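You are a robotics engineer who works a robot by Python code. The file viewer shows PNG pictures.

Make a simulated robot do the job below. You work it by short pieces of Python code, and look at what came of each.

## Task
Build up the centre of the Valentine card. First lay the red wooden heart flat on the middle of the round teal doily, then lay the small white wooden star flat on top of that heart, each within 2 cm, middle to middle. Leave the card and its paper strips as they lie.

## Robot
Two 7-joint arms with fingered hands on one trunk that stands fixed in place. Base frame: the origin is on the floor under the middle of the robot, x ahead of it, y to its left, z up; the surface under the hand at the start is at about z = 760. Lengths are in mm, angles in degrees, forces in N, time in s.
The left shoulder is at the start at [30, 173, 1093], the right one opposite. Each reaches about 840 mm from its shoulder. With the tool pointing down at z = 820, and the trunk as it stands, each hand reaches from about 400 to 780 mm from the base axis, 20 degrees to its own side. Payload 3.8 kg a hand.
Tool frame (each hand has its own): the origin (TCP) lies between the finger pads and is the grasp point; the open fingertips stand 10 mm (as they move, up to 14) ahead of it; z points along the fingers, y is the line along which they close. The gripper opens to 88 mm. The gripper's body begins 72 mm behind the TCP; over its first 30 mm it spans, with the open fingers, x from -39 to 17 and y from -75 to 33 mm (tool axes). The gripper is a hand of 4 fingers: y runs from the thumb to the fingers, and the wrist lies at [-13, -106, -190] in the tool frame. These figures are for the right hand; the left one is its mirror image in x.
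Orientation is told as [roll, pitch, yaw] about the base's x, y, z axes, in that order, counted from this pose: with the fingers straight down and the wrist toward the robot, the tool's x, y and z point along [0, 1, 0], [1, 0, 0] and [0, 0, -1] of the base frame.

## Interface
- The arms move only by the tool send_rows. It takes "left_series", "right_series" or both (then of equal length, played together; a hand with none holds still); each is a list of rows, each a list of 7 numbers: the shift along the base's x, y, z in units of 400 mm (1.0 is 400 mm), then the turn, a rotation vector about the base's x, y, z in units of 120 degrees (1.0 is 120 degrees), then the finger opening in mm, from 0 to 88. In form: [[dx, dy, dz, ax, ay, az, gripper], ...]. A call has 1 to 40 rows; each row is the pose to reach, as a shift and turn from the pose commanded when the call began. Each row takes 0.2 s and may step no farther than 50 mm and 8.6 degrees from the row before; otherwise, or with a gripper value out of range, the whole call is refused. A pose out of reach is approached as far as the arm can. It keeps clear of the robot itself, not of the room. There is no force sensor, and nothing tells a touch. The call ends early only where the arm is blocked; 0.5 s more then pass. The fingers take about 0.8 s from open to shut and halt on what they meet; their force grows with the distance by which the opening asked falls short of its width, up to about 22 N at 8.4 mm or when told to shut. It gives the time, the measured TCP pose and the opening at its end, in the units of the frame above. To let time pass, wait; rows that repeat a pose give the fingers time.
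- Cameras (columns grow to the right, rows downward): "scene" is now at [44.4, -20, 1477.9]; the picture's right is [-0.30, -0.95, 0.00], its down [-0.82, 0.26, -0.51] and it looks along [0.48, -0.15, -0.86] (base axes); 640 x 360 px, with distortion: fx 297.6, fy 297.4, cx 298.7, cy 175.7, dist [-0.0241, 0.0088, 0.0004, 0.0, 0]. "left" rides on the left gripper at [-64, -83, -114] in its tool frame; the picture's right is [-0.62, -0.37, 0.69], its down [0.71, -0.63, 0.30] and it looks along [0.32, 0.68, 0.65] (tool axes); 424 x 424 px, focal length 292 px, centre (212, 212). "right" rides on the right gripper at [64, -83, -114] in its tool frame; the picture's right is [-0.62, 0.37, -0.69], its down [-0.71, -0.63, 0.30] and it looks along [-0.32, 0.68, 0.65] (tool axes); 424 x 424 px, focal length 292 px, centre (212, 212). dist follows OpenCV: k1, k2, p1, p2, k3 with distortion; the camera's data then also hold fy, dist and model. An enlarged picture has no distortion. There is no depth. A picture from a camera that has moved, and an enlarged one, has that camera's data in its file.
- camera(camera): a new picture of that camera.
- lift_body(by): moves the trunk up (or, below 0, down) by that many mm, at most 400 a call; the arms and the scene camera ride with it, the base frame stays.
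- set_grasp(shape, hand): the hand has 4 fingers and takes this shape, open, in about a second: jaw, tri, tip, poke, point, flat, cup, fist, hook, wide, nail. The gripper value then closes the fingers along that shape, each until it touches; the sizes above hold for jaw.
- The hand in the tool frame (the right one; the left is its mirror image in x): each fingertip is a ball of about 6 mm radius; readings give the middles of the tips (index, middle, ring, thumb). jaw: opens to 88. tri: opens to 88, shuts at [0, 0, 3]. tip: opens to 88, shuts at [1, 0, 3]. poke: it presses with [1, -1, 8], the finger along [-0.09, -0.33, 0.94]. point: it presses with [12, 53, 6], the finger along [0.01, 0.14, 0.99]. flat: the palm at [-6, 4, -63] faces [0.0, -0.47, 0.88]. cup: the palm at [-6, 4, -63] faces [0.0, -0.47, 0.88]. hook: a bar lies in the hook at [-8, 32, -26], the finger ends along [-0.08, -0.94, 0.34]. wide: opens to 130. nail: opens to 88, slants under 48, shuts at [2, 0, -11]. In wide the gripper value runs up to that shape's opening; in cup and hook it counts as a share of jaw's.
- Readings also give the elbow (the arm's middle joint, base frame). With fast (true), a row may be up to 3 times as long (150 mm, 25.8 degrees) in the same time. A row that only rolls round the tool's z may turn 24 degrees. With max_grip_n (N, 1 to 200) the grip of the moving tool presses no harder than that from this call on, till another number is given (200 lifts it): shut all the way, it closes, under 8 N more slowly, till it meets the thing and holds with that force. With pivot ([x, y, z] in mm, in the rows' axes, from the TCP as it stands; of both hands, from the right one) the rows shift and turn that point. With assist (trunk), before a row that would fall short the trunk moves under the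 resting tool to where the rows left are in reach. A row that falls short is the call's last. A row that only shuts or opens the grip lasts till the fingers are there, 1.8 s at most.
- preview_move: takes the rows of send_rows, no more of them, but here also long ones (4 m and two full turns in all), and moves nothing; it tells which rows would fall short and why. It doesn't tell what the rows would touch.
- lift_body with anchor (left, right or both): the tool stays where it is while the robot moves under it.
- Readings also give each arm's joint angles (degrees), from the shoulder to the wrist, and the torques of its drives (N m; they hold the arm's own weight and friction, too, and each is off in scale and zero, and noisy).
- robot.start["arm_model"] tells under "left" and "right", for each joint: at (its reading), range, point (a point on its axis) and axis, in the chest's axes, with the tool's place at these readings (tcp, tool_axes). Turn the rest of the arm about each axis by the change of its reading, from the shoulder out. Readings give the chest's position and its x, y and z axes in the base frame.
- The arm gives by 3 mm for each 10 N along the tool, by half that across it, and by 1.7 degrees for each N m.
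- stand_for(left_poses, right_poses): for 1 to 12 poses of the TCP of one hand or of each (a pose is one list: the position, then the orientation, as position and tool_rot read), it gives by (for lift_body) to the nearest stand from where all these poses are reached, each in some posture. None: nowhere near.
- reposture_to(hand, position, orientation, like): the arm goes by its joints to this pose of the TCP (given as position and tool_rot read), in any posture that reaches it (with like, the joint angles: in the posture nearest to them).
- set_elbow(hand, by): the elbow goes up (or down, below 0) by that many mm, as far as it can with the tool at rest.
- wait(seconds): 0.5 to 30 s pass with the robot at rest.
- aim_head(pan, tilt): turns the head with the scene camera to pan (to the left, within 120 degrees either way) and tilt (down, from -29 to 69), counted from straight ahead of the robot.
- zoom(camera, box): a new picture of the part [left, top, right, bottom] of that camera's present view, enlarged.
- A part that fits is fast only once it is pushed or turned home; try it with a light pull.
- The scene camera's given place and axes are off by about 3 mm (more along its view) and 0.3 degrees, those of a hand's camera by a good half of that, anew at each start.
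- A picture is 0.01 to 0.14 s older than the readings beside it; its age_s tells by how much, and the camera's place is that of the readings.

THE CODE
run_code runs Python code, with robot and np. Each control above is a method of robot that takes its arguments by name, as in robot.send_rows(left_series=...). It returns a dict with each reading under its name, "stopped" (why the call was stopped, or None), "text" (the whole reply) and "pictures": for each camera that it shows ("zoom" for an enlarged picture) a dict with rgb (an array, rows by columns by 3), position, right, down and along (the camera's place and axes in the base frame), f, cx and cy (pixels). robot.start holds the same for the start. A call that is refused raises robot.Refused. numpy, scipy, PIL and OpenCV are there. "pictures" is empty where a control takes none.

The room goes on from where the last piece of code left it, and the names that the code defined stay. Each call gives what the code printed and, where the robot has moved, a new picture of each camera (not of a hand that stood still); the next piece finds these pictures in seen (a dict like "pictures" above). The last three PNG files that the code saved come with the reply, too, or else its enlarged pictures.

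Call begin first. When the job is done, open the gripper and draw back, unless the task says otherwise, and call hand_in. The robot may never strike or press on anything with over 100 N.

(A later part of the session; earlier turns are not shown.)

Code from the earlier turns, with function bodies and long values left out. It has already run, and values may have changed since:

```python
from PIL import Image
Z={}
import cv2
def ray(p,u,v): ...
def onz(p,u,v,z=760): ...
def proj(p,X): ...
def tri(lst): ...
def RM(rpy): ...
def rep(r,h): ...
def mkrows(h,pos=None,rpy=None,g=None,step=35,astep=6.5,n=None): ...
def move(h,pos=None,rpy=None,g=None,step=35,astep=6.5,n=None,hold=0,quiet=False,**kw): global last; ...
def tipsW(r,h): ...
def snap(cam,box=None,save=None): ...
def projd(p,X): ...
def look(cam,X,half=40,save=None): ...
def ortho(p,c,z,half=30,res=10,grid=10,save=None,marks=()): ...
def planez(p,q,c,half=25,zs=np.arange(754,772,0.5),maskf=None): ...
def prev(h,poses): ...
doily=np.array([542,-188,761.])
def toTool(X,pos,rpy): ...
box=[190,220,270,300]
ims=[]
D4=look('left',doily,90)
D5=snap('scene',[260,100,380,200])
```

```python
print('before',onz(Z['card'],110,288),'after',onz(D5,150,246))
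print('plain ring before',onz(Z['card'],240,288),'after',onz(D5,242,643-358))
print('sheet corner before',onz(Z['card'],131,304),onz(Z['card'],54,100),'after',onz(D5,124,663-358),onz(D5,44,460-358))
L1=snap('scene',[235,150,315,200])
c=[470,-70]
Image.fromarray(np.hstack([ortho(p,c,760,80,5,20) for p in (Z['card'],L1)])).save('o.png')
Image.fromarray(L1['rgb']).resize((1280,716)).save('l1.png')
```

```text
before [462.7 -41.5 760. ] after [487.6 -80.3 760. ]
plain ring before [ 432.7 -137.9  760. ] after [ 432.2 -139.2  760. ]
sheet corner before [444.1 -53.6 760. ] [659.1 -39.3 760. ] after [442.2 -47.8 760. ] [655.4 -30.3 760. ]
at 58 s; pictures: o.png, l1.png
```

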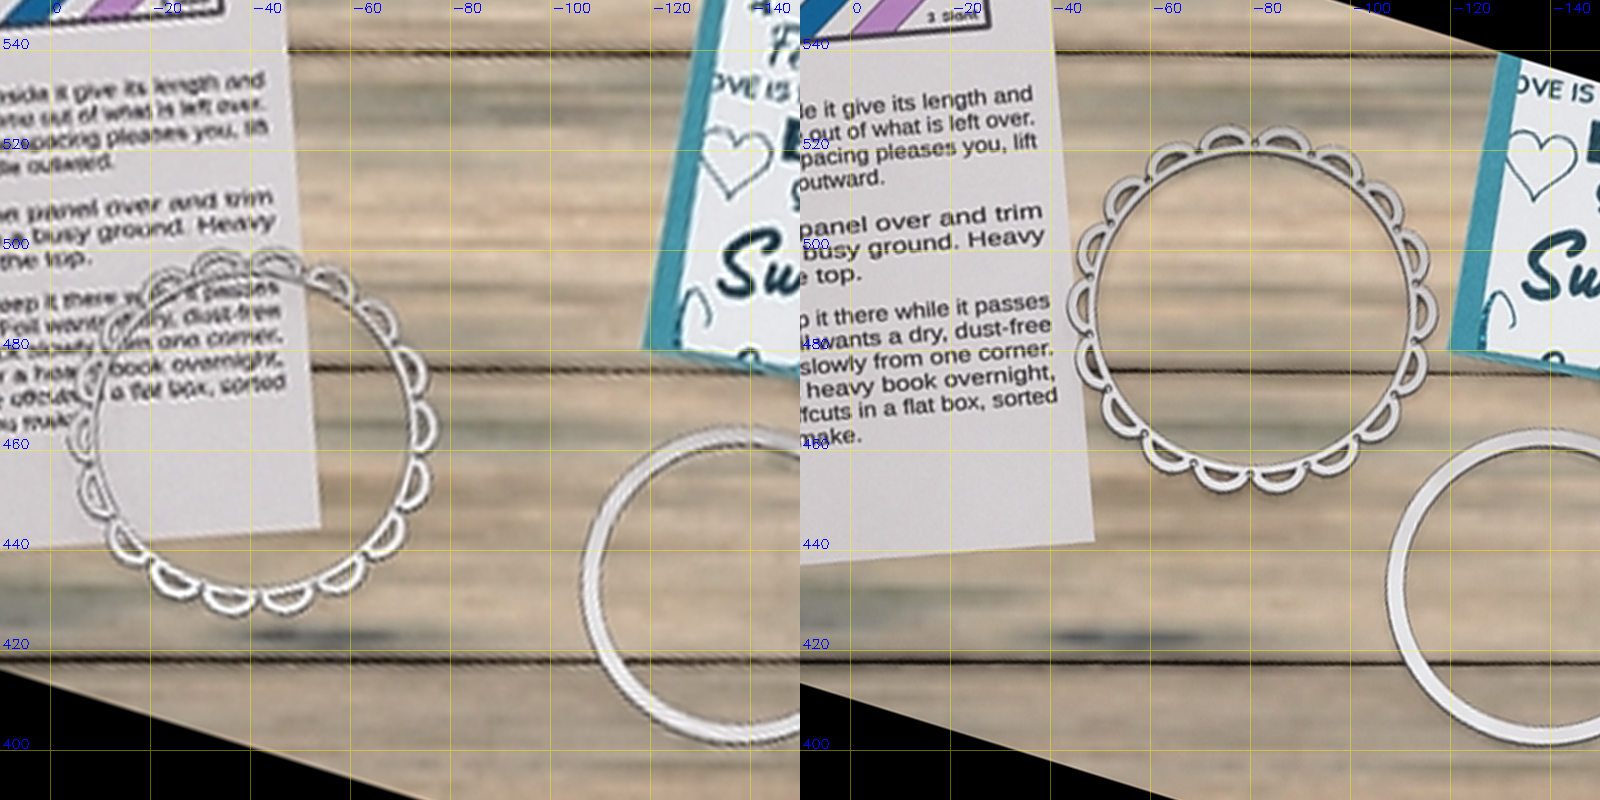

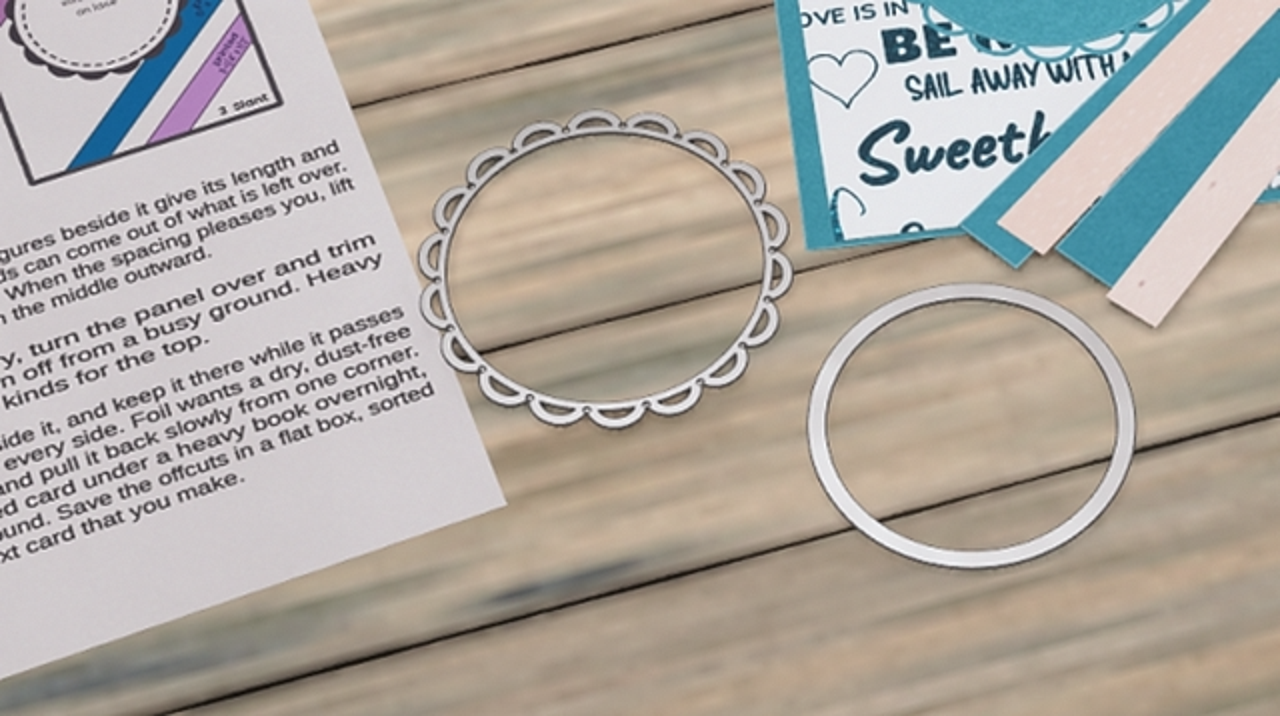

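```python
star=np.array([603,-544,765.])
prev('right',[([585,-535,900],[0,0,0]),([595,-540,830],[0,0,0]),([603,-544,756],[0,0,0])])
prev('right',[([585,-535,900],[0,0,0]),([595,-540,830],[0,0,-60]),([603,-544,756],[0,0,-60])])
move('right',[585,-535,900],[0,0,0],step=30)
move('right',[595,-540,835],[0,0,0],step=20)
robot.wait(seconds=0.5)
T1=look('right',star,55)
Image.fromarray(T1['rgb']).resize((848,848)).save('t1.png')
```

```text
([603, -544, 756], [0, 0, 0]) every row is in reach
right fingertips at the last pose, as now bent (base frame): [[626.0, -542.0, 767.0], [600.0, -550.0, 796.0], [597.0, -564.0, 804.0], [579.0, -542.0, 768.0]]
([603, -544, 756], [0, 0, -60]) every row is in reach
right fingertips at the last pose, as now bent (base frame): [[616.0, -563.0, 767.0], [596.0, -544.0, 796.0], [582.0, -549.0, 804.0], [592.0, -522.0, 768.0]]
t 59.6 stop None right [585.4, -533.8, 901.3] [0.2, 0.1, -0.1] w 33.4 tips [[1.5, 23.7, -9.6], [-7.3, -3.2, -38.2], [-20.8, -5.9, -47.6], [0.0, -24.0, -10.9]] tq [-6.01, -16.24, 3.45, -4.27, 0.11, -0.5, 0.11]
t 61.0 stop None right [595.5, -539.8, 837.5] [0.1, 0.0, -0.1] w 33.4 tips [[1.5, 23.7, -9.6], [-7.3, -3.2, -38.2], [-20.8, -5.9, -47.6], [0.0, -24.0, -10.9]] tq [-6.0, -17.34, 3.56, -3.13, 0.14, -0.62, 0.15]
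at 62 s; pictures: scene, right, t1.png
```

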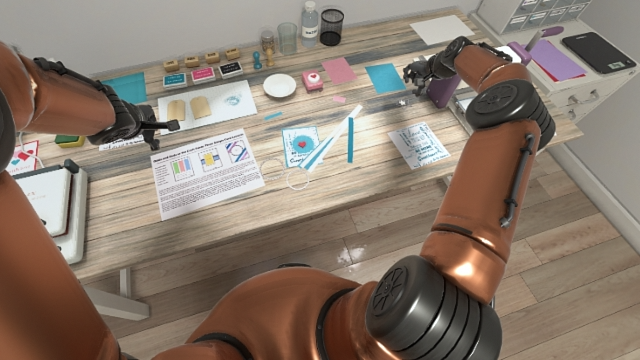

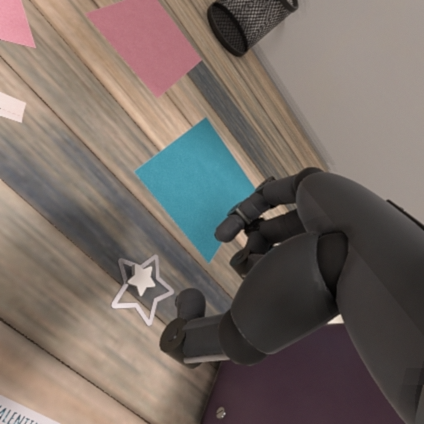

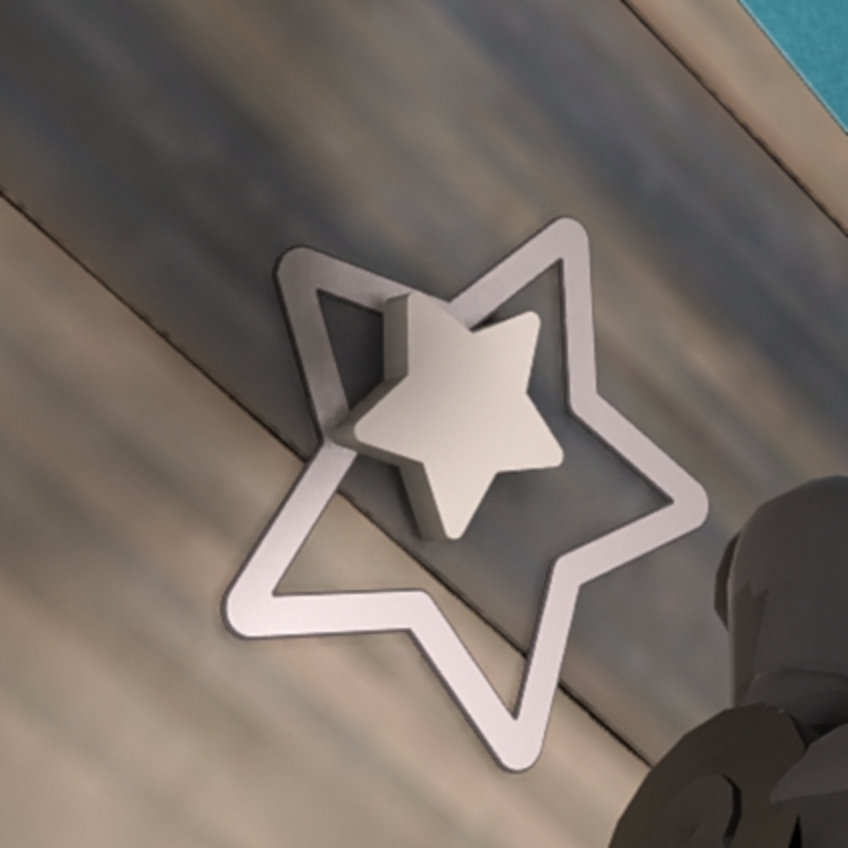

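```python
move('right',[600,-542,815],[0,0,-70],step=20,astep=5)
r=robot.wait(seconds=0.5);rep(r,'right');print(r['right_joint angles'],r['right_elbow'])
T2=look('right',star,55)
Image.fromarray(T2['rgb']).resize((848,848)).save('t2.png')
move('right',[600,-542,815],[0,0,-20],step=20,astep=5)
r=robot.wait(seconds=0.5);rep(r,'right')
T3=look('right',star,55)
Image.fromarray(T3['rgb']).resize((848,848)).save('t3.png')
Image.fromarray(np.hstack([ortho(p,[601,-546],765,30,9,10) for p in (T1,T3,T2)])).save('o.png')
```

```text
t 65.1 stop None right [601.1, -541.2, 816.7] [0.1, 0.0, -69.6] w 33.4 tips [[1.5, 23.7, -9.6], [-7.3, -3.2, -38.2], [-20.8, -5.9, -47.6], [0.0, -24.0, -10.9]] tq [-6.91, -15.98, -1.68, -4.32, -0.21, -0.43, 0.09]
t 65.6 stop None right [601.2, -541.3, 816.5] [0.1, 0.0, -69.6] w 33.4 tips [[1.5, 23.7, -9.6], [-7.3, -3.2, -38.2], [-20.8, -5.9, -47.6], [0.0, -24.0, -10.9]] tq [-7.09, -16.52, -1.54, -3.97, -0.24, -0.51, 0.14]
[12.0, 72.1, -46.8, 48.4, -4.2, 31.0, 54.9] [332.5, -284.1, 1129.5]
t 67.9 stop None right [601.1, -541.0, 816.5] [-0.3, -0.1, -20.0] w 33.4 tips [[1.5, 23.7, -9.6], [-7.3, -3.2, -38.2], [-20.8, -5.9, -47.6], [0.0, -24.0, -10.9]] tq [-5.89, -16.45, 2.72, -4.23, 0.05, -0.69, 0.08]
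t 68.4 stop None right [600.8, -541.0, 816.2] [-0.2, 0.0, -20.2] w 33.4 tips [[1.5, 23.7, -9.6], [-7.3, -3.2, -38.2], [-20.8, -5.9, -47.6], [0.0, -24.0, -10.9]] tq [-6.49, -16.62, 2.6, -4.15, 0.05, -0.67, 0.15]
at 68 s; pictures: scene, right, t2.png, t3.png, o.png
```

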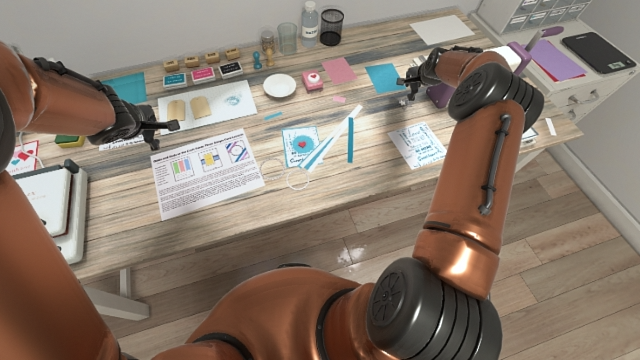

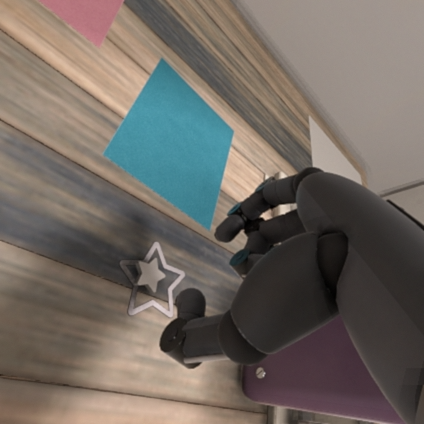

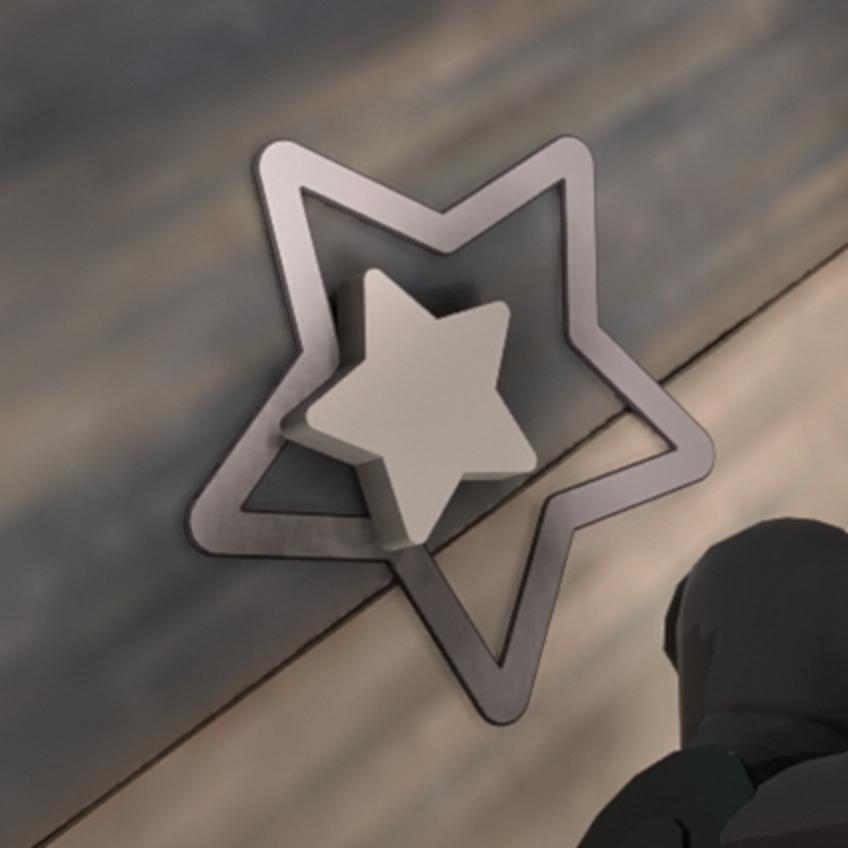

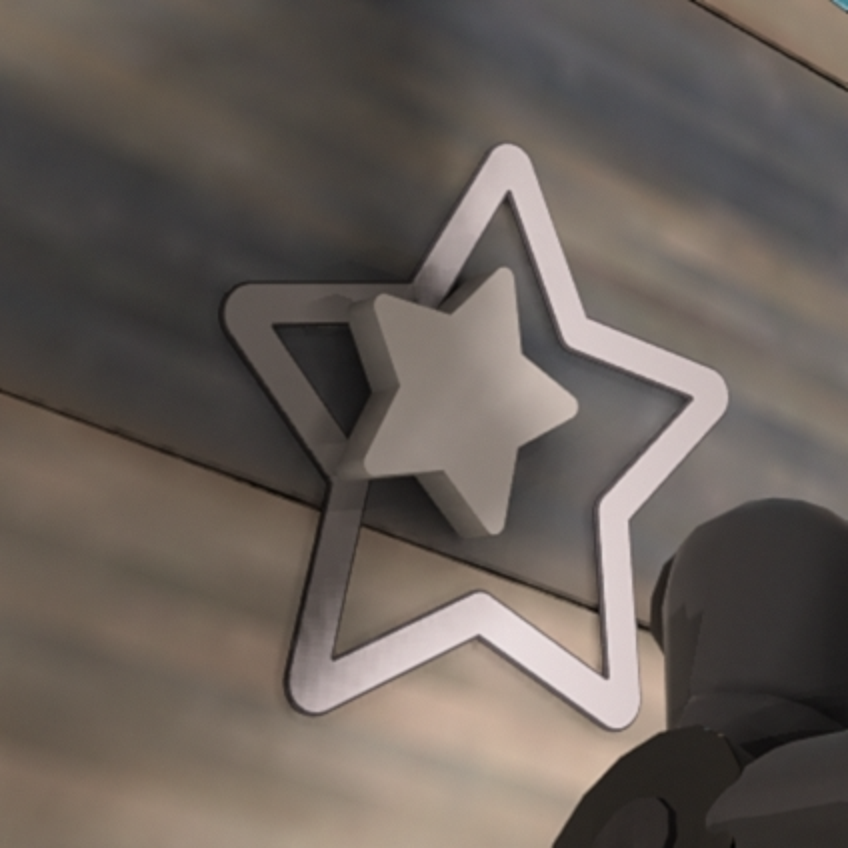

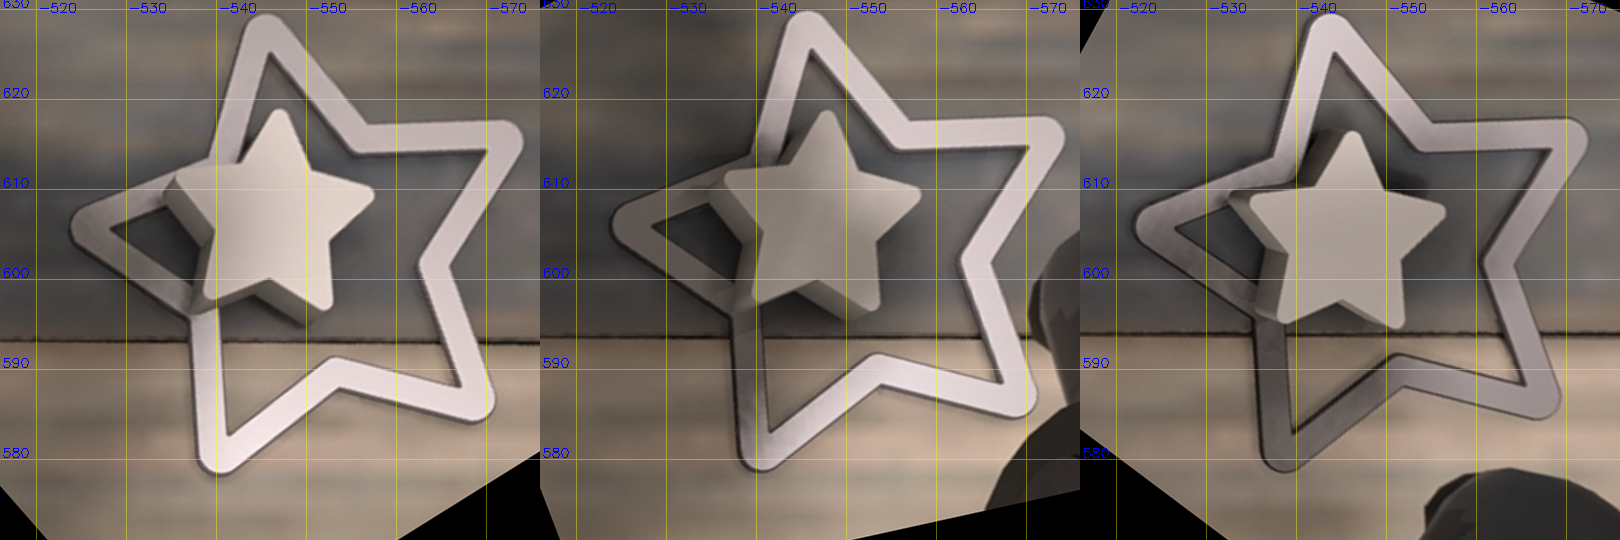

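```python
pts={'A':[(412,293),(307,420),(378,296)],'B':[(537,312),(372,269),(507,268)],'C':[(562,463),(508,303),(578,407)],'D':[(455,538),(535,468),(497,534)],'E':[(355,432),(417,545),(366,472)],
'AB':[(470,331),(366,360),(450,313)],'BC':[(527,392),(438,319),(523,353)],'CD':[(497,472),(497,389),(519,446)],'DE':[(423,464),(464,473),(443,471)],'EA':[(408,375),(383,457),(399,385)],
'die1':[(318,289),(241,511),(273,324)],'die2':[(562,257),(301,187),(510,191)],'die3':[(674,501),(565,179),(693,399)],'die4':[(516,719),(677,450),(608,680)],'die5':[(272,595),(500,668),(332,660)]}
SP={}
for k,v in pts.items():
    SP[k],e=tri([(p,u/2,w/2) for p,(u,w) in zip((T1,T2,T3),v)]);print(k,SP[k],e)
sc=np.mean([SP[k] for k in SP if not k.startswith('die')],0);print('centre',sc)
for k in ['A','B','C','D','E','AB','BC','CD','DE','EA']:
    d=SP[k]-sc;print(k,round(np.hypot(d[0],d[1]),1),round(np.degrees(np.arctan2(d[1],d[0])),1))
zd=np.mean([SP['die%d'%i][2] for i in range(1,6)])
im=ortho(T2,[603,-546],zd,30,12,10)
o=['A','AB','B','BC','C','CD','D','DE','E','EA']
cv2.polylines(im,[np.array([[(-546+30-SP[k][1])*12,(603+30-SP[k][0])*12] for k in o],'i4')],True,(0,255,0),1)
Image.fromarray(im).save('o.png')
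```

```text
A [ 609.4 -533.8  769.2] [0.48, 1.18, 0.78]
B [ 616.8 -545.2  768.8] [0.38, 0.92, 0.55]
C [ 608.2 -556.3  767.4] [0.41, 0.94, 0.65]
D [ 595.3 -550.7  768.2] [0.57, 1.24, 0.68]
E [ 596.1 -537.2  768.9] [0.45, 1.15, 0.7]
AB [ 610.8 -540.8  768.9] [0.3, 0.98, 0.73]
BC [ 610.4 -548.9  768.3] [0.43, 1.07, 0.67]
CD [ 602.7 -550.8  768.2] [0.44, 1.05, 0.69]
DE [ 598.5 -544.4  768.2] [0.46, 1.1, 0.67]
EA [ 603.5 -538.2  768.8] [0.46, 1.05, 0.63]
die1 [ 605.7 -527.8  764.9] [0.51, 1.19, 0.7]
die2 [ 625.3 -545.7  764.8] [0.4, 1.08, 0.68]
die3 [ 614.4 -569.9  764.7] [0.38, 0.98, 0.61]
die4 [ 588.  -566.8  764.9] [0.43, 1.09, 0.68]
die5 [ 582.7 -541.1  764.6] [0.44, 1.13, 0.7]
centre [ 605.2 -544.6  768.5]
A 11.6 68.5
B 11.7 -2.8
C 12.0 -75.5
D 11.6 -148.3
E 11.7 140.7
AB 6.8 34.3
BC 6.8 -39.4
CD 6.7 -111.8
DE 6.7 177.7
EA 6.7 104.4
at 68 s; pictures: o.png
```

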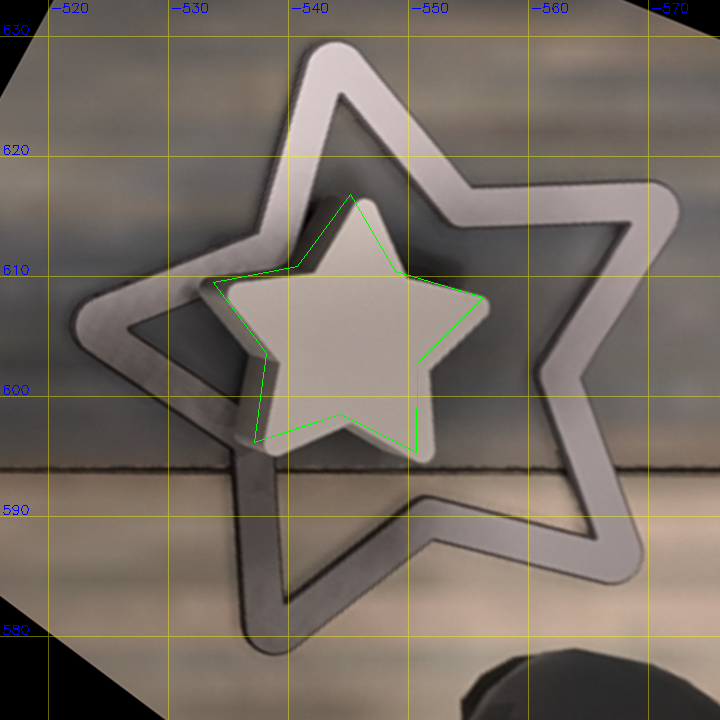

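```python
move('right',[595,-485,800],[0,0,-21],g=23,step=15)
move('right',[595,-485,766],step=8,hold=1)
box2=[150,205,260,315]
CAL=[]
for z in (762,759,757,755.5,754.5):
    r=move('right',[595,-485,z],hold=2,step=4)
    CAL.append((r,snap('right',box2),snap('right')))
Image.fromarray(np.hstack([c[1]['rgb'] for c in CAL[1:]])).save('cal.png')
```

```text
t 69.7 stop None right [595.6, -485.2, 800.1] [-0.1, 0.0, -21.1] w 22.2 tips [[1.3, 16.7, -9.7], [-7.3, -3.2, -38.2], [-21.6, -6.7, -45.4], [1.4, -17.7, -11.4]] tq [-6.46, -16.37, 1.61, -3.51, 0.02, -0.69, 0.18]
t 71.6 stop None right [595.9, -484.0, 767.3] [-0.1, 0.1, -21.0] w 22.2 tips [[2.2, 18.1, -10.2], [-7.3, -3.2, -38.2], [-21.6, -6.7, -45.4], [1.9, -17.7, -11.4]] tq [-6.48, -16.34, 2.03, -3.8, 0.0, -0.57, 0.15]
t 72.3 stop None right [596.0, -485.1, 763.6] [-0.1, 0.0, -21.0] w 22.2 tips [[2.2, 18.1, -10.2], [-7.3, -3.2, -38.2], [-21.6, -6.7, -45.4], [1.9, -17.7, -11.4]] tq [-6.48, -16.0, 1.72, -3.99, -0.03, -0.76, 0.12]
t 73.0 stop None right [595.4, -484.6, 761.2] [-0.1, 0.0, -21.0] w 22.2 tips [[2.2, 18.1, -10.2], [-7.3, -3.2, -38.2], [-21.6, -6.7, -45.4], [1.9, -17.7, -11.4]] tq [-6.28, -15.82, 1.71, -3.74, -0.03, -0.65, 0.1]
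t 73.7 stop None right [595.4, -485.6, 757.6] [-0.1, 0.0, -21.0] w 22.2 tips [[2.2, 18.1, -10.2], [-7.3, -3.2, -38.2], [-21.6, -6.7, -45.4], [1.9, -17.7, -11.4]] tq [-6.58, -16.02, 1.89, -3.55, -0.02, -0.75, 0.08]
t 74.4 stop None right [596.4, -485.0, 755.9] [-0.1, 0.1, -21.0] w 22.2 tips [[2.2, 18.1, -10.2], [-7.3, -3.2, -38.2], [-21.6, -6.7, -45.4], [1.9, -17.7, -11.4]] tq [-6.41, -16.06, 1.72, -4.1, -0.01, -0.65, 0.1]
t 75.1 stop None right [594.9, -484.0, 756.3] [-0.1, 0.0, -21.0] w 21.7 tips [[2.3, 17.4, -10.0], [-7.3, -3.2, -38.2], [-21.6, -6.7, -45.4], [1.9, -17.7, -11.4]] tq [-5.94, -15.54, 1.87, -3.83, 0.0, -0.52, 0.12]
at 75 s; pictures: scene, right, cal.png
```

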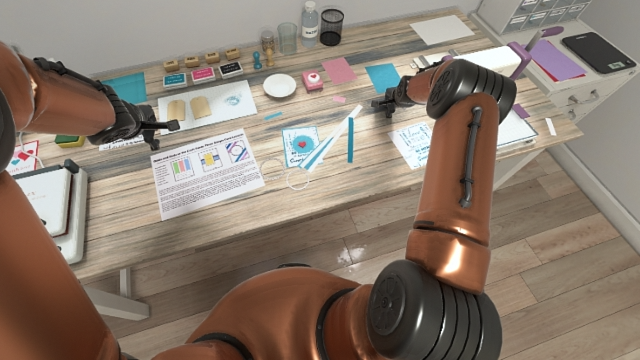

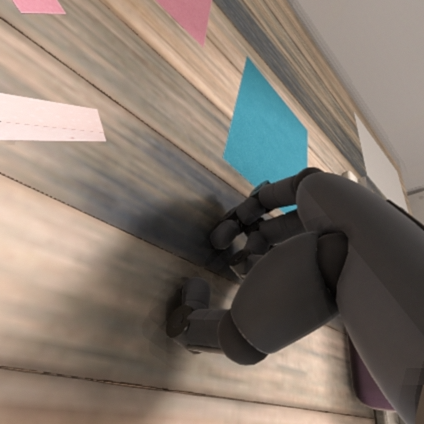

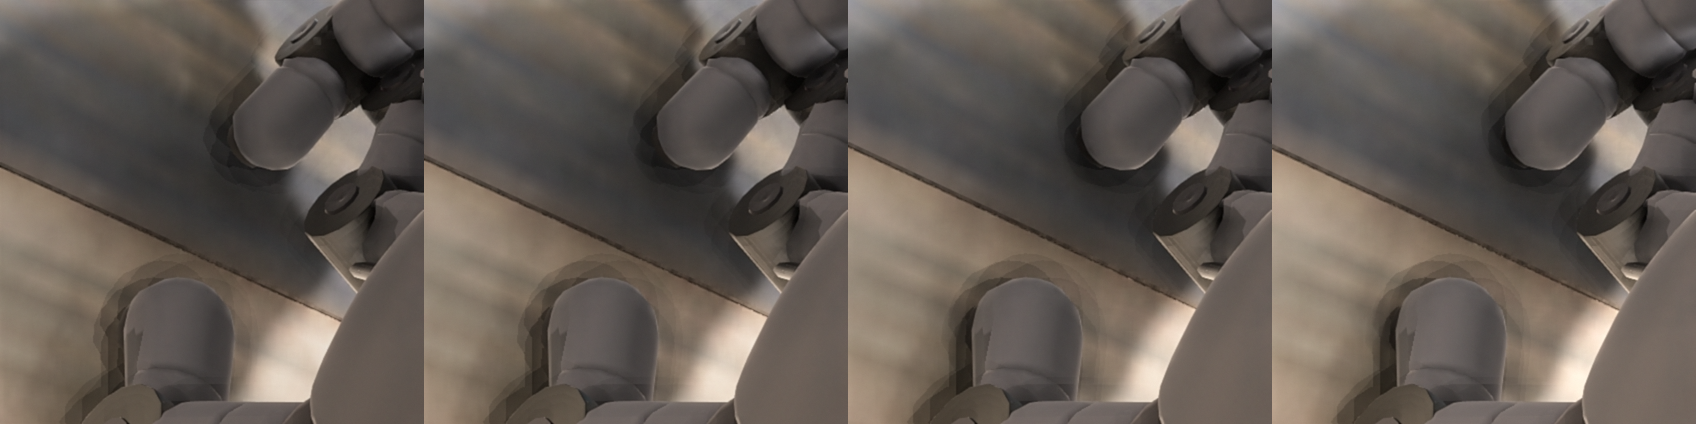

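```python
move('right',[595,-485,785],step=10)
move('right',[604.1,-549.8,785],[0,-4,-21],step=15)
r=move('right',[604.1,-549.8,764],step=6,hold=2)
T4=snap('right',box2)
S4=look('scene',star,22)
T=tipsW(r,'right');print(T)
Image.fromarray(T4['rgb']).resize((848,848)).save('t1.png')
Image.fromarray(S4['rgb']).resize((1280,716)).save('s1.png')
```

```text
t 76.4 stop None right [595.2, -484.9, 788.8] [-0.1, 0.0, -21.0] w 22.4 tips [[2.3, 17.4, -10.0], [-7.3, -3.2, -38.2], [-21.6, -6.7, -45.4], [1.9, -17.7, -11.4]] tq [-5.89, -15.4, 2.29, -3.97, -0.03, -0.6, 0.11]
t 77.8 stop None right [604.3, -550.7, 786.7] [0.1, -3.8, -21.1] w 22.4 tips [[2.3, 17.4, -10.0], [-7.3, -3.2, -38.2], [-21.6, -6.7, -45.4], [1.9, -17.7, -11.4]] tq [-6.12, -16.36, 2.57, -4.05, -0.03, -0.64, 0.12]
t 79.0 stop None right [604.4, -548.1, 765.8] [0.2, -3.9, -21.1] w 22.4 tips [[2.3, 17.4, -10.0], [-7.3, -3.2, -38.2], [-21.6, -6.7, -45.4], [1.9, -17.7, -11.4]] tq [-6.38, -17.45, 2.36, -3.78, 0.04, -0.74, 0.17]
[[ 620.8 -552.   777. ]
 [ 596.3 -553.   803.7]
 [ 587.5 -564.9  810.6]
 [ 587.9 -539.7  776. ]]
at 79 s; pictures: scene, right, t1.png, s1.png
```

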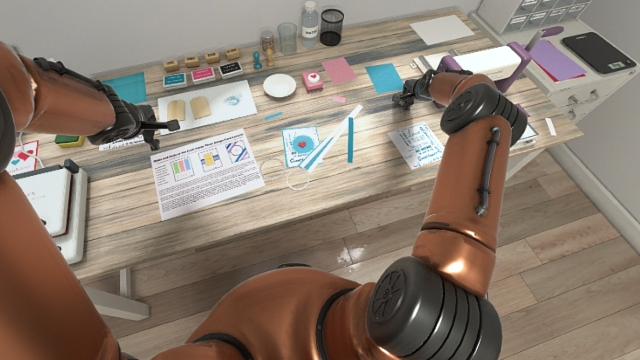

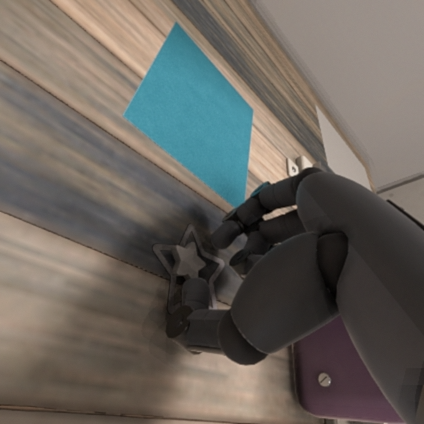

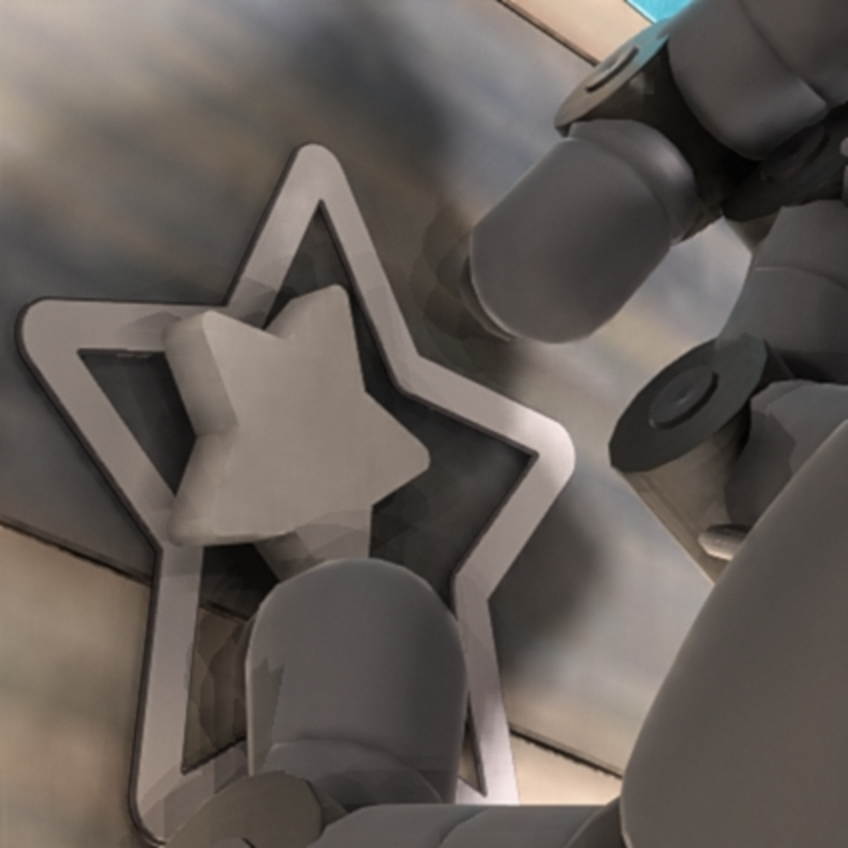

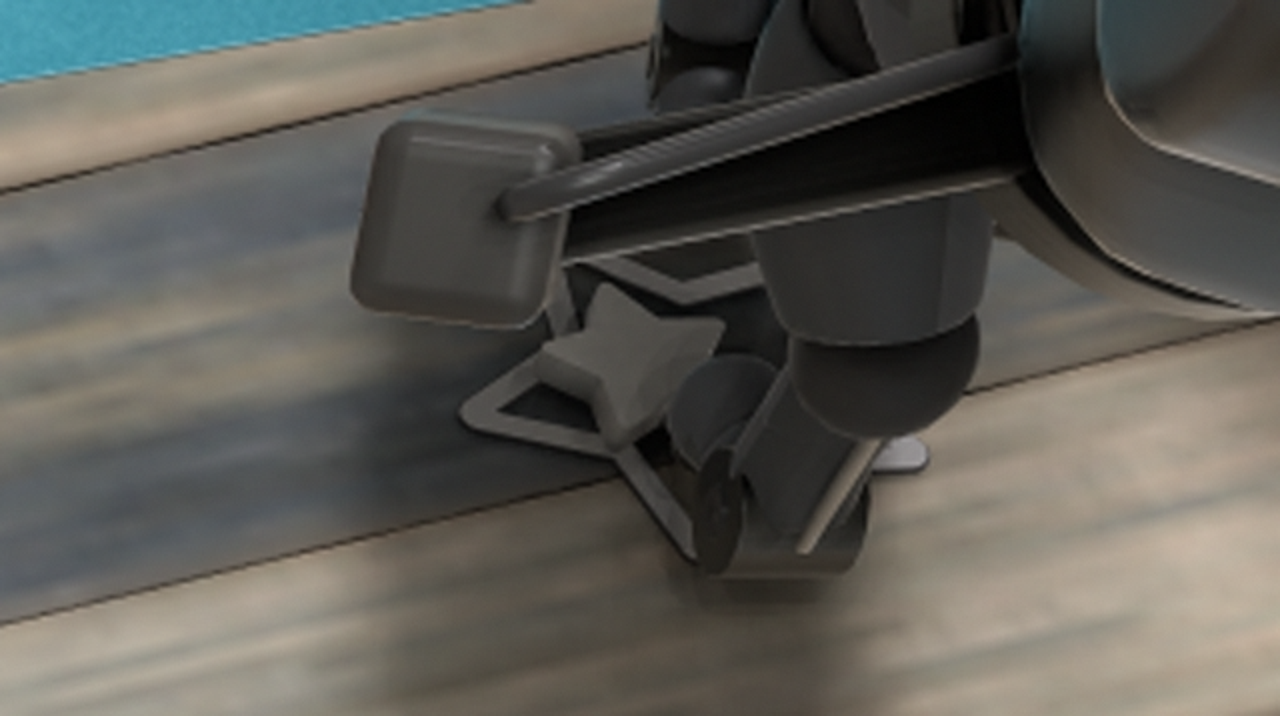

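```python
a=onz(T4,553/2,262/2,779.1);b=onz(T4,358/2,662/2,778.1)
BC=onz(T4,365/2,392/2,768.3);DE=onz(T4,290/2,535/2,768.2)
print(a,b,(a+b)/2,BC,DE,(BC+DE)/2)
print('nails',onz(T4,482/2,310/2,773.9),onz(T4,245/2,680/2,772.9))
print('thumb tri',tri([(T4,358/2,662/2),(S4,728/2,412/2)]),'BC tri',tri([(T4,365/2,392/2),(S4,657/2,320/2)]),'A',tri([(T4,208/2,314/2),(S4,540/2,347/2)]))
Image.fromarray(ortho(T4,[605,-546],768.4,30,12,10,marks=[(a[0],a[1],6),(b[0],b[1],6),(T[0][0],T[0][1]),(T[3][0],T[3][1])])).save('o.png')
```

```text
[ 619.3 -554.5  779.1] [ 587.  -541.6  778.1] [ 603.1 -548.   778.6] [ 609.8 -548.1  768.3] [ 597.8 -543.3  768.2] [ 603.8 -545.7  768.2]
nails [ 616.5 -553.1  773.9] [ 585.7 -537.5  772.9]
thumb tri (array([ 591. , -549. ,  768.2]), [0.99, 0.99]) BC tri (array([ 617.7, -558.8,  754. ]), [1.29, 1.29]) A (array([ 623.5, -549.5,  745.7]), [0.74, 0.74])
at 79 s; pictures: o.png
```

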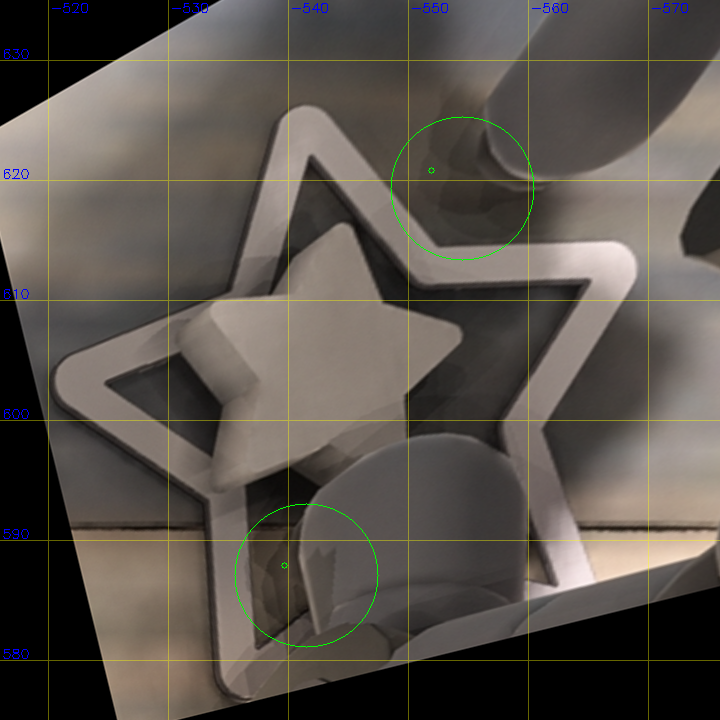

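```python
r=move('right',[604.4,-549.0,759],step=3,hold=2)
T5=snap('right',box2)
r=move('right',[604.4,-549.0,756.5],step=3,hold=2)
T6=snap('right',box2)
Image.fromarray(np.hstack([T5['rgb'],T6['rgb']])).resize((1696,848)).save('t1.png')
```

```text
t 79.9 stop None right [605.0, -547.1, 760.2] [0.0, -3.8, -21.0] w 22.4 tips [[2.3, 17.4, -10.0], [-7.3, -3.2, -38.2], [-21.6, -6.7, -45.4], [1.9, -17.7, -11.4]] tq [-6.36, -17.09, 2.54, -3.85, -0.03, -0.7, 0.11]
t 80.6 stop None right [605.4, -547.7, 758.1] [0.0, -3.8, -21.0] w 22.4 tips [[2.3, 17.4, -10.0], [-7.3, -3.2, -38.2], [-21.6, -6.7, -45.4], [1.9, -17.7, -11.4]] tq [-6.01, -16.83, 2.64, -3.81, -0.02, -0.72, 0.11]
at 81 s; pictures: scene, right, t1.png
```

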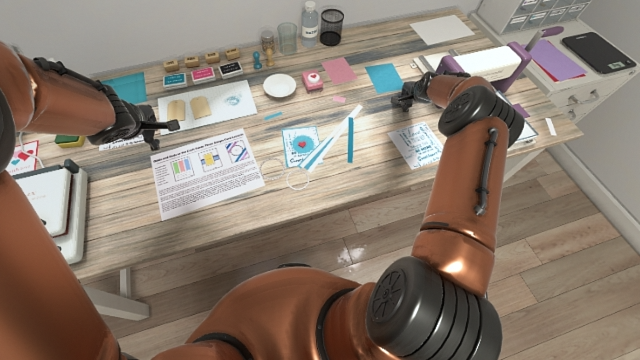

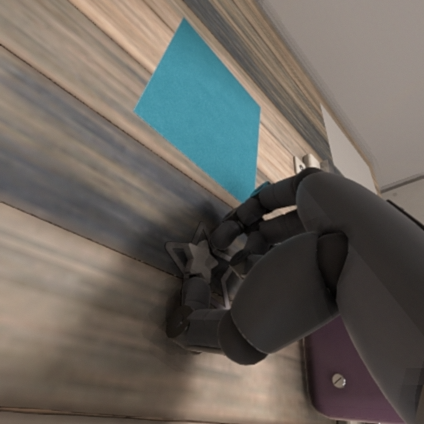

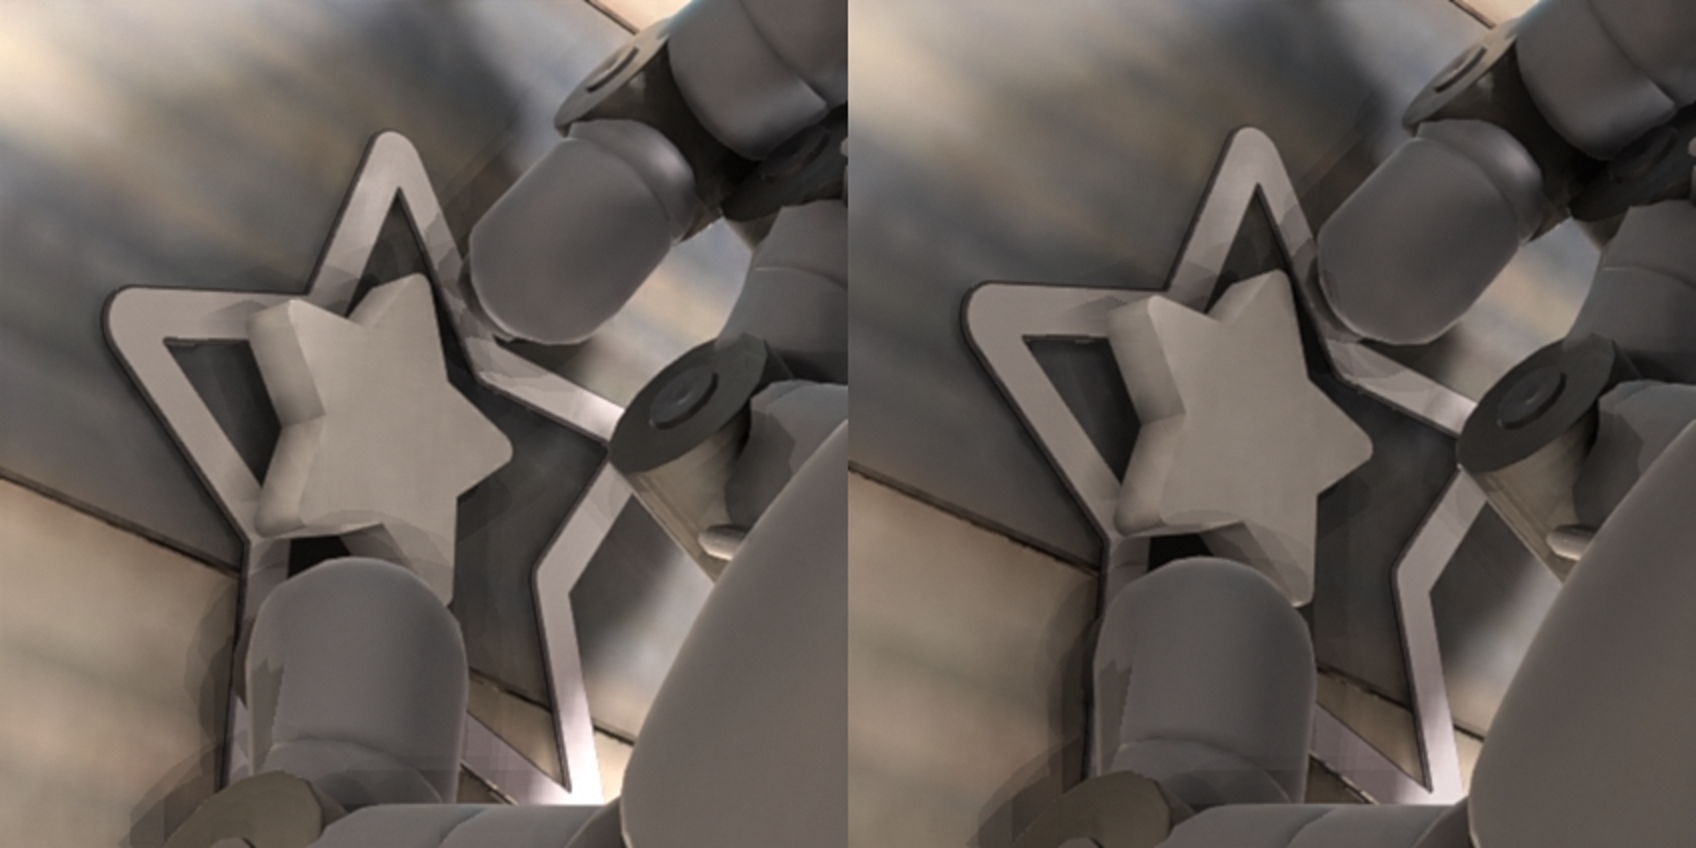

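```python
def camT(p,obs):
    A=np.zeros((3,3));b=np.zeros(3)
    for X,(u,v) in obs:
        o,d=ray(p,u,v);M=np.eye(3)-np.outer(d,d);A+=M;b+=M@X
    return np.linalg.solve(A,b)
def shiftvs(p,q,zplane,c,half=25):
    # translation of camera q (correction) so that its plane view matches that of p
    from scipy.optimize import minimize
    def prep(pp):
        a=cv2.cvtColor(ortho(pp,c,zplane,half,5,0),cv2.COLOR_RGB2GRAY).astype('f4');return a
    a=prep(p);b=prep(q)
    f=lambda a:cv2.GaussianBlur(a,(0,0),1)/(cv2.GaussianBlur(a,(0,0),8)+1)
    W=np.eye(2,3,dtype='f4')
    cc,W=cv2.findTransformECC(f(a),f(b),W,cv2.MOTION_AFFINE,(3,200,1e-6),None,3)
    return cc,W
obs={'T4':(T4,{'die1':(78,349),'die2':(320,203),'die3':(538,455),'die5':(182,772),'BC':(365,392),'CD':(371,508),'AB':(281,338),'EA':(237,426)}),
'T5':(T5,{'die1':(163,337),'die2':(399,186),'die4':(570,790),'BC':(448,381),'CD':(457,498),'AB':(363,325),'EA':(326,414),'DE':(382,522)}),
'T6':(T6,{'die1':(1022-848,335),'die2':(1258-848,182),'die4':(1431-848,790),'BC':(1309-848,379),'CD':(1317-848,496),'AB':(1223-848,322),'EA':(1186-848,412),'DE':(1242-848,521)})}
for k,(p,o) in obs.items():
    C=camT(p,[(SP[n],(u/2,v/2)) for n,(u,v) in o.items()]);print(k,C,p['position'],C-p['position'])
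r=robot.wait(seconds=0.5);rep(r,'right')
T7=snap('right',box2)
print(np.abs(T7['rgb'].astype(int)-T6['rgb']).mean(),np.abs(T5['rgb'].astype(int)-T6['rgb']).mean())
Image.fromarray(T7['rgb']).resize((848,848)).save('t1.png')
```

```text
T4 [ 543.  -457.   875.7] [ 542.9 -456.8  874.9] [ 0.1 -0.2  0.8]
T5 [ 543.4 -454.9  869.5] [ 542.  -455.2  867.8] [1.4 0.3 1.7]
T6 [ 543.6 -455.3  868.4] [ 543.5 -455.5  865.9] [0.1 0.2 2.5]
t 81.1 stop None right [605.4, -547.8, 758.2] [0.0, -3.8, -21.0] w 22.4 tips [[2.3, 17.4, -10.0], [-7.3, -3.2, -38.2], [-21.6, -6.7, -45.4], [1.9, -17.7, -11.4]] tq [-6.16, -17.02, 2.69, -3.95, 0.02, -0.7, 0.14]
7.134650898896404 18.7404677672956
at 81 s; pictures: scene, t1.png
```

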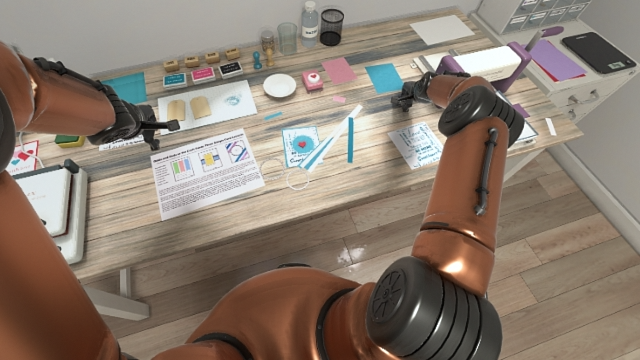

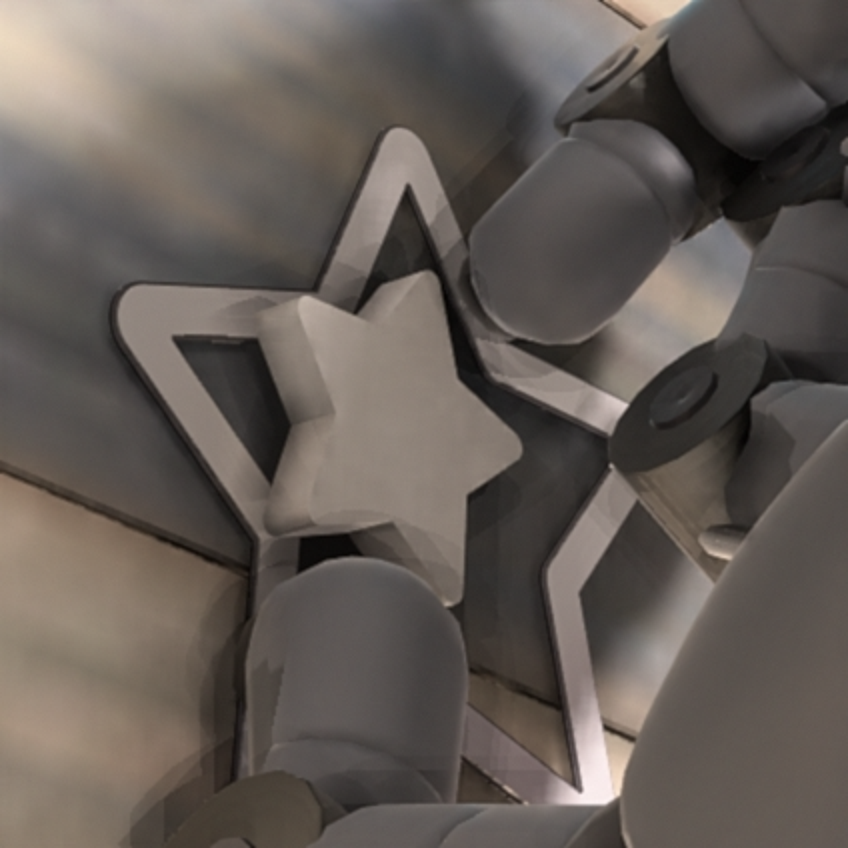

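```python
p=dict(T6);p['position']=np.array([543.6,-455.3,868.4])
a=onz(p,553/2,262/2,772.6);b=onz(p,358/2,662/2,771.6);print(a,b,(a+b)/2,(SP['BC']+SP['DE'])/2)
r=move('right',[604.4,-549.8,755.3],hold=2)
T8=snap('right',box2)
def track(p,q,o):
    a=cv2.cvtColor(p['rgb'],cv2.COLOR_RGB2GRAY);b=cv2.cvtColor(q['rgb'],cv2.COLOR_RGB2GRAY)
    P=np.array([[u/2,v/2] for u,v in o.values()],'f4').reshape(-1,1,2)
    Q,st,er=cv2.calcOpticalFlowPyrLK(a,b,P,None,winSize=(25,25),maxLevel=2)
    return {k:tuple(2*Q[i,0]) for i,k in enumerate(o) if st[i]}
o8=track(T6,T8,obs['T6'][1]);print(o8)
print(camT(T8,[(SP[n],(u/2,v/2)) for n,(u,v) in o8.items()]))
Image.fromarray(T8['rgb']).resize((848,848)).save('t1.png')
```

```text
[ 619.5 -552.7  772.6] [ 587.4 -539.8  771.6] [ 603.4 -546.3  772.1] [ 604.4 -546.6  768.3]
t 82.4 stop None right [605.3, -549.3, 755.8] [0.1, -3.9, -20.9] w 22.7 tips [[2.3, 17.4, -10.0], [-7.3, -3.2, -38.2], [-21.6, -6.7, -45.4], [1.1, -17.6, -12.4]] tq [-5.85, -15.36, 2.42, -3.68, -0.02, -0.5, 0.08]
{'die1': (np.float32(171.34085), np.float32(323.3063)), 'die2': (np.float32(409.0155), np.float32(171.0664)), 'die4': (np.float32(585.0979), np.float32(790.576)), 'BC': (np.float32(462.21475), np.float32(371.68024)), 'CD': (np.float32(471.82126), np.float32(489.94412)), 'AB': (np.float32(373.49298), np.float32(315.70236)), 'EA': (np.float32(336.40393), np.float32(408.3402)), 'DE': (np.float32(395.42255), np.float32(518.28235))}
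[ 544.  -457.2  866.2]
at 83 s; pictures: scene, t1.png
```

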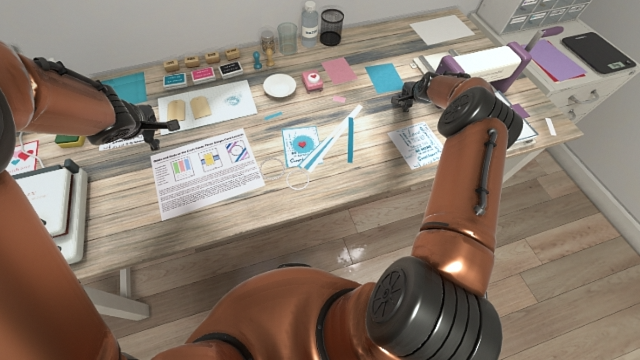

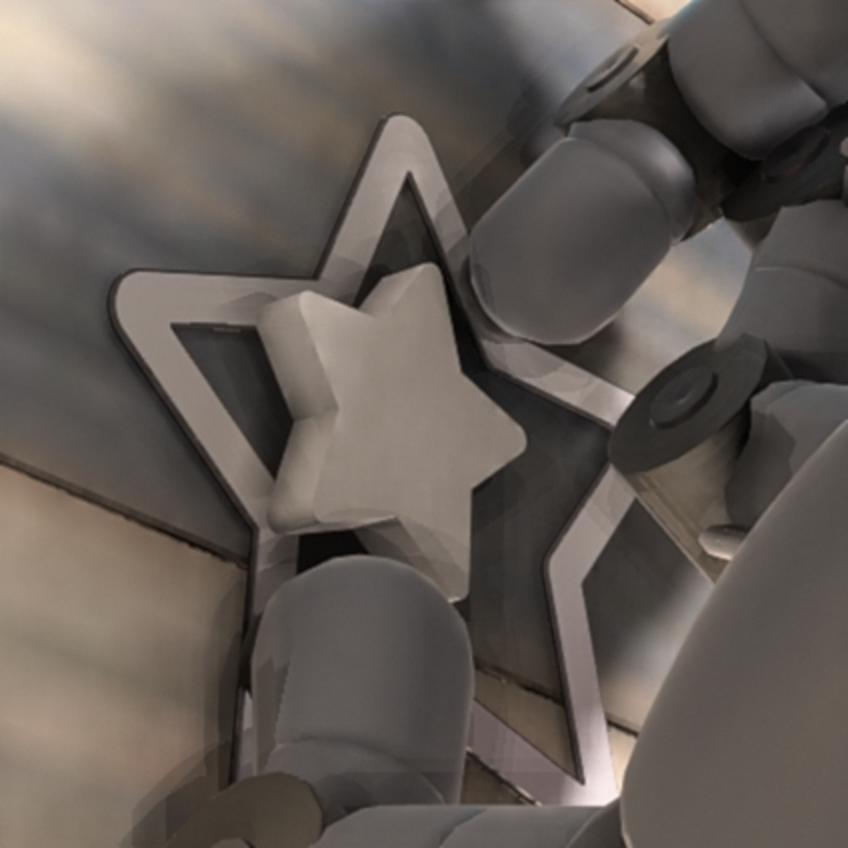

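```python
r=move('right',[604.8,-549.6,756.1],hold=2)
T9=snap('right',box2)
o9=track(T8,T9,o8)
print(camT(T9,[(SP[n],(u/2,v/2)) for n,(u,v) in o9.items()]))
Image.fromarray(T9['rgb']).resize((848,848)).save('t1.png')
```

```text
t 83.5 stop None right [603.6, -549.3, 757.4] [0.1, -3.7, -21.0] w 22.9 tips [[2.3, 17.4, -10.0], [-7.3, -3.2, -38.2], [-21.6, -6.7, -45.4], [1.8, -17.8, -12.0]] tq [-5.65, -16.03, 2.21, -3.09, -0.03, -0.46, 0.15]
[ 544.2 -456.8  866.6]
at 84 s; pictures: scene, t1.png
```

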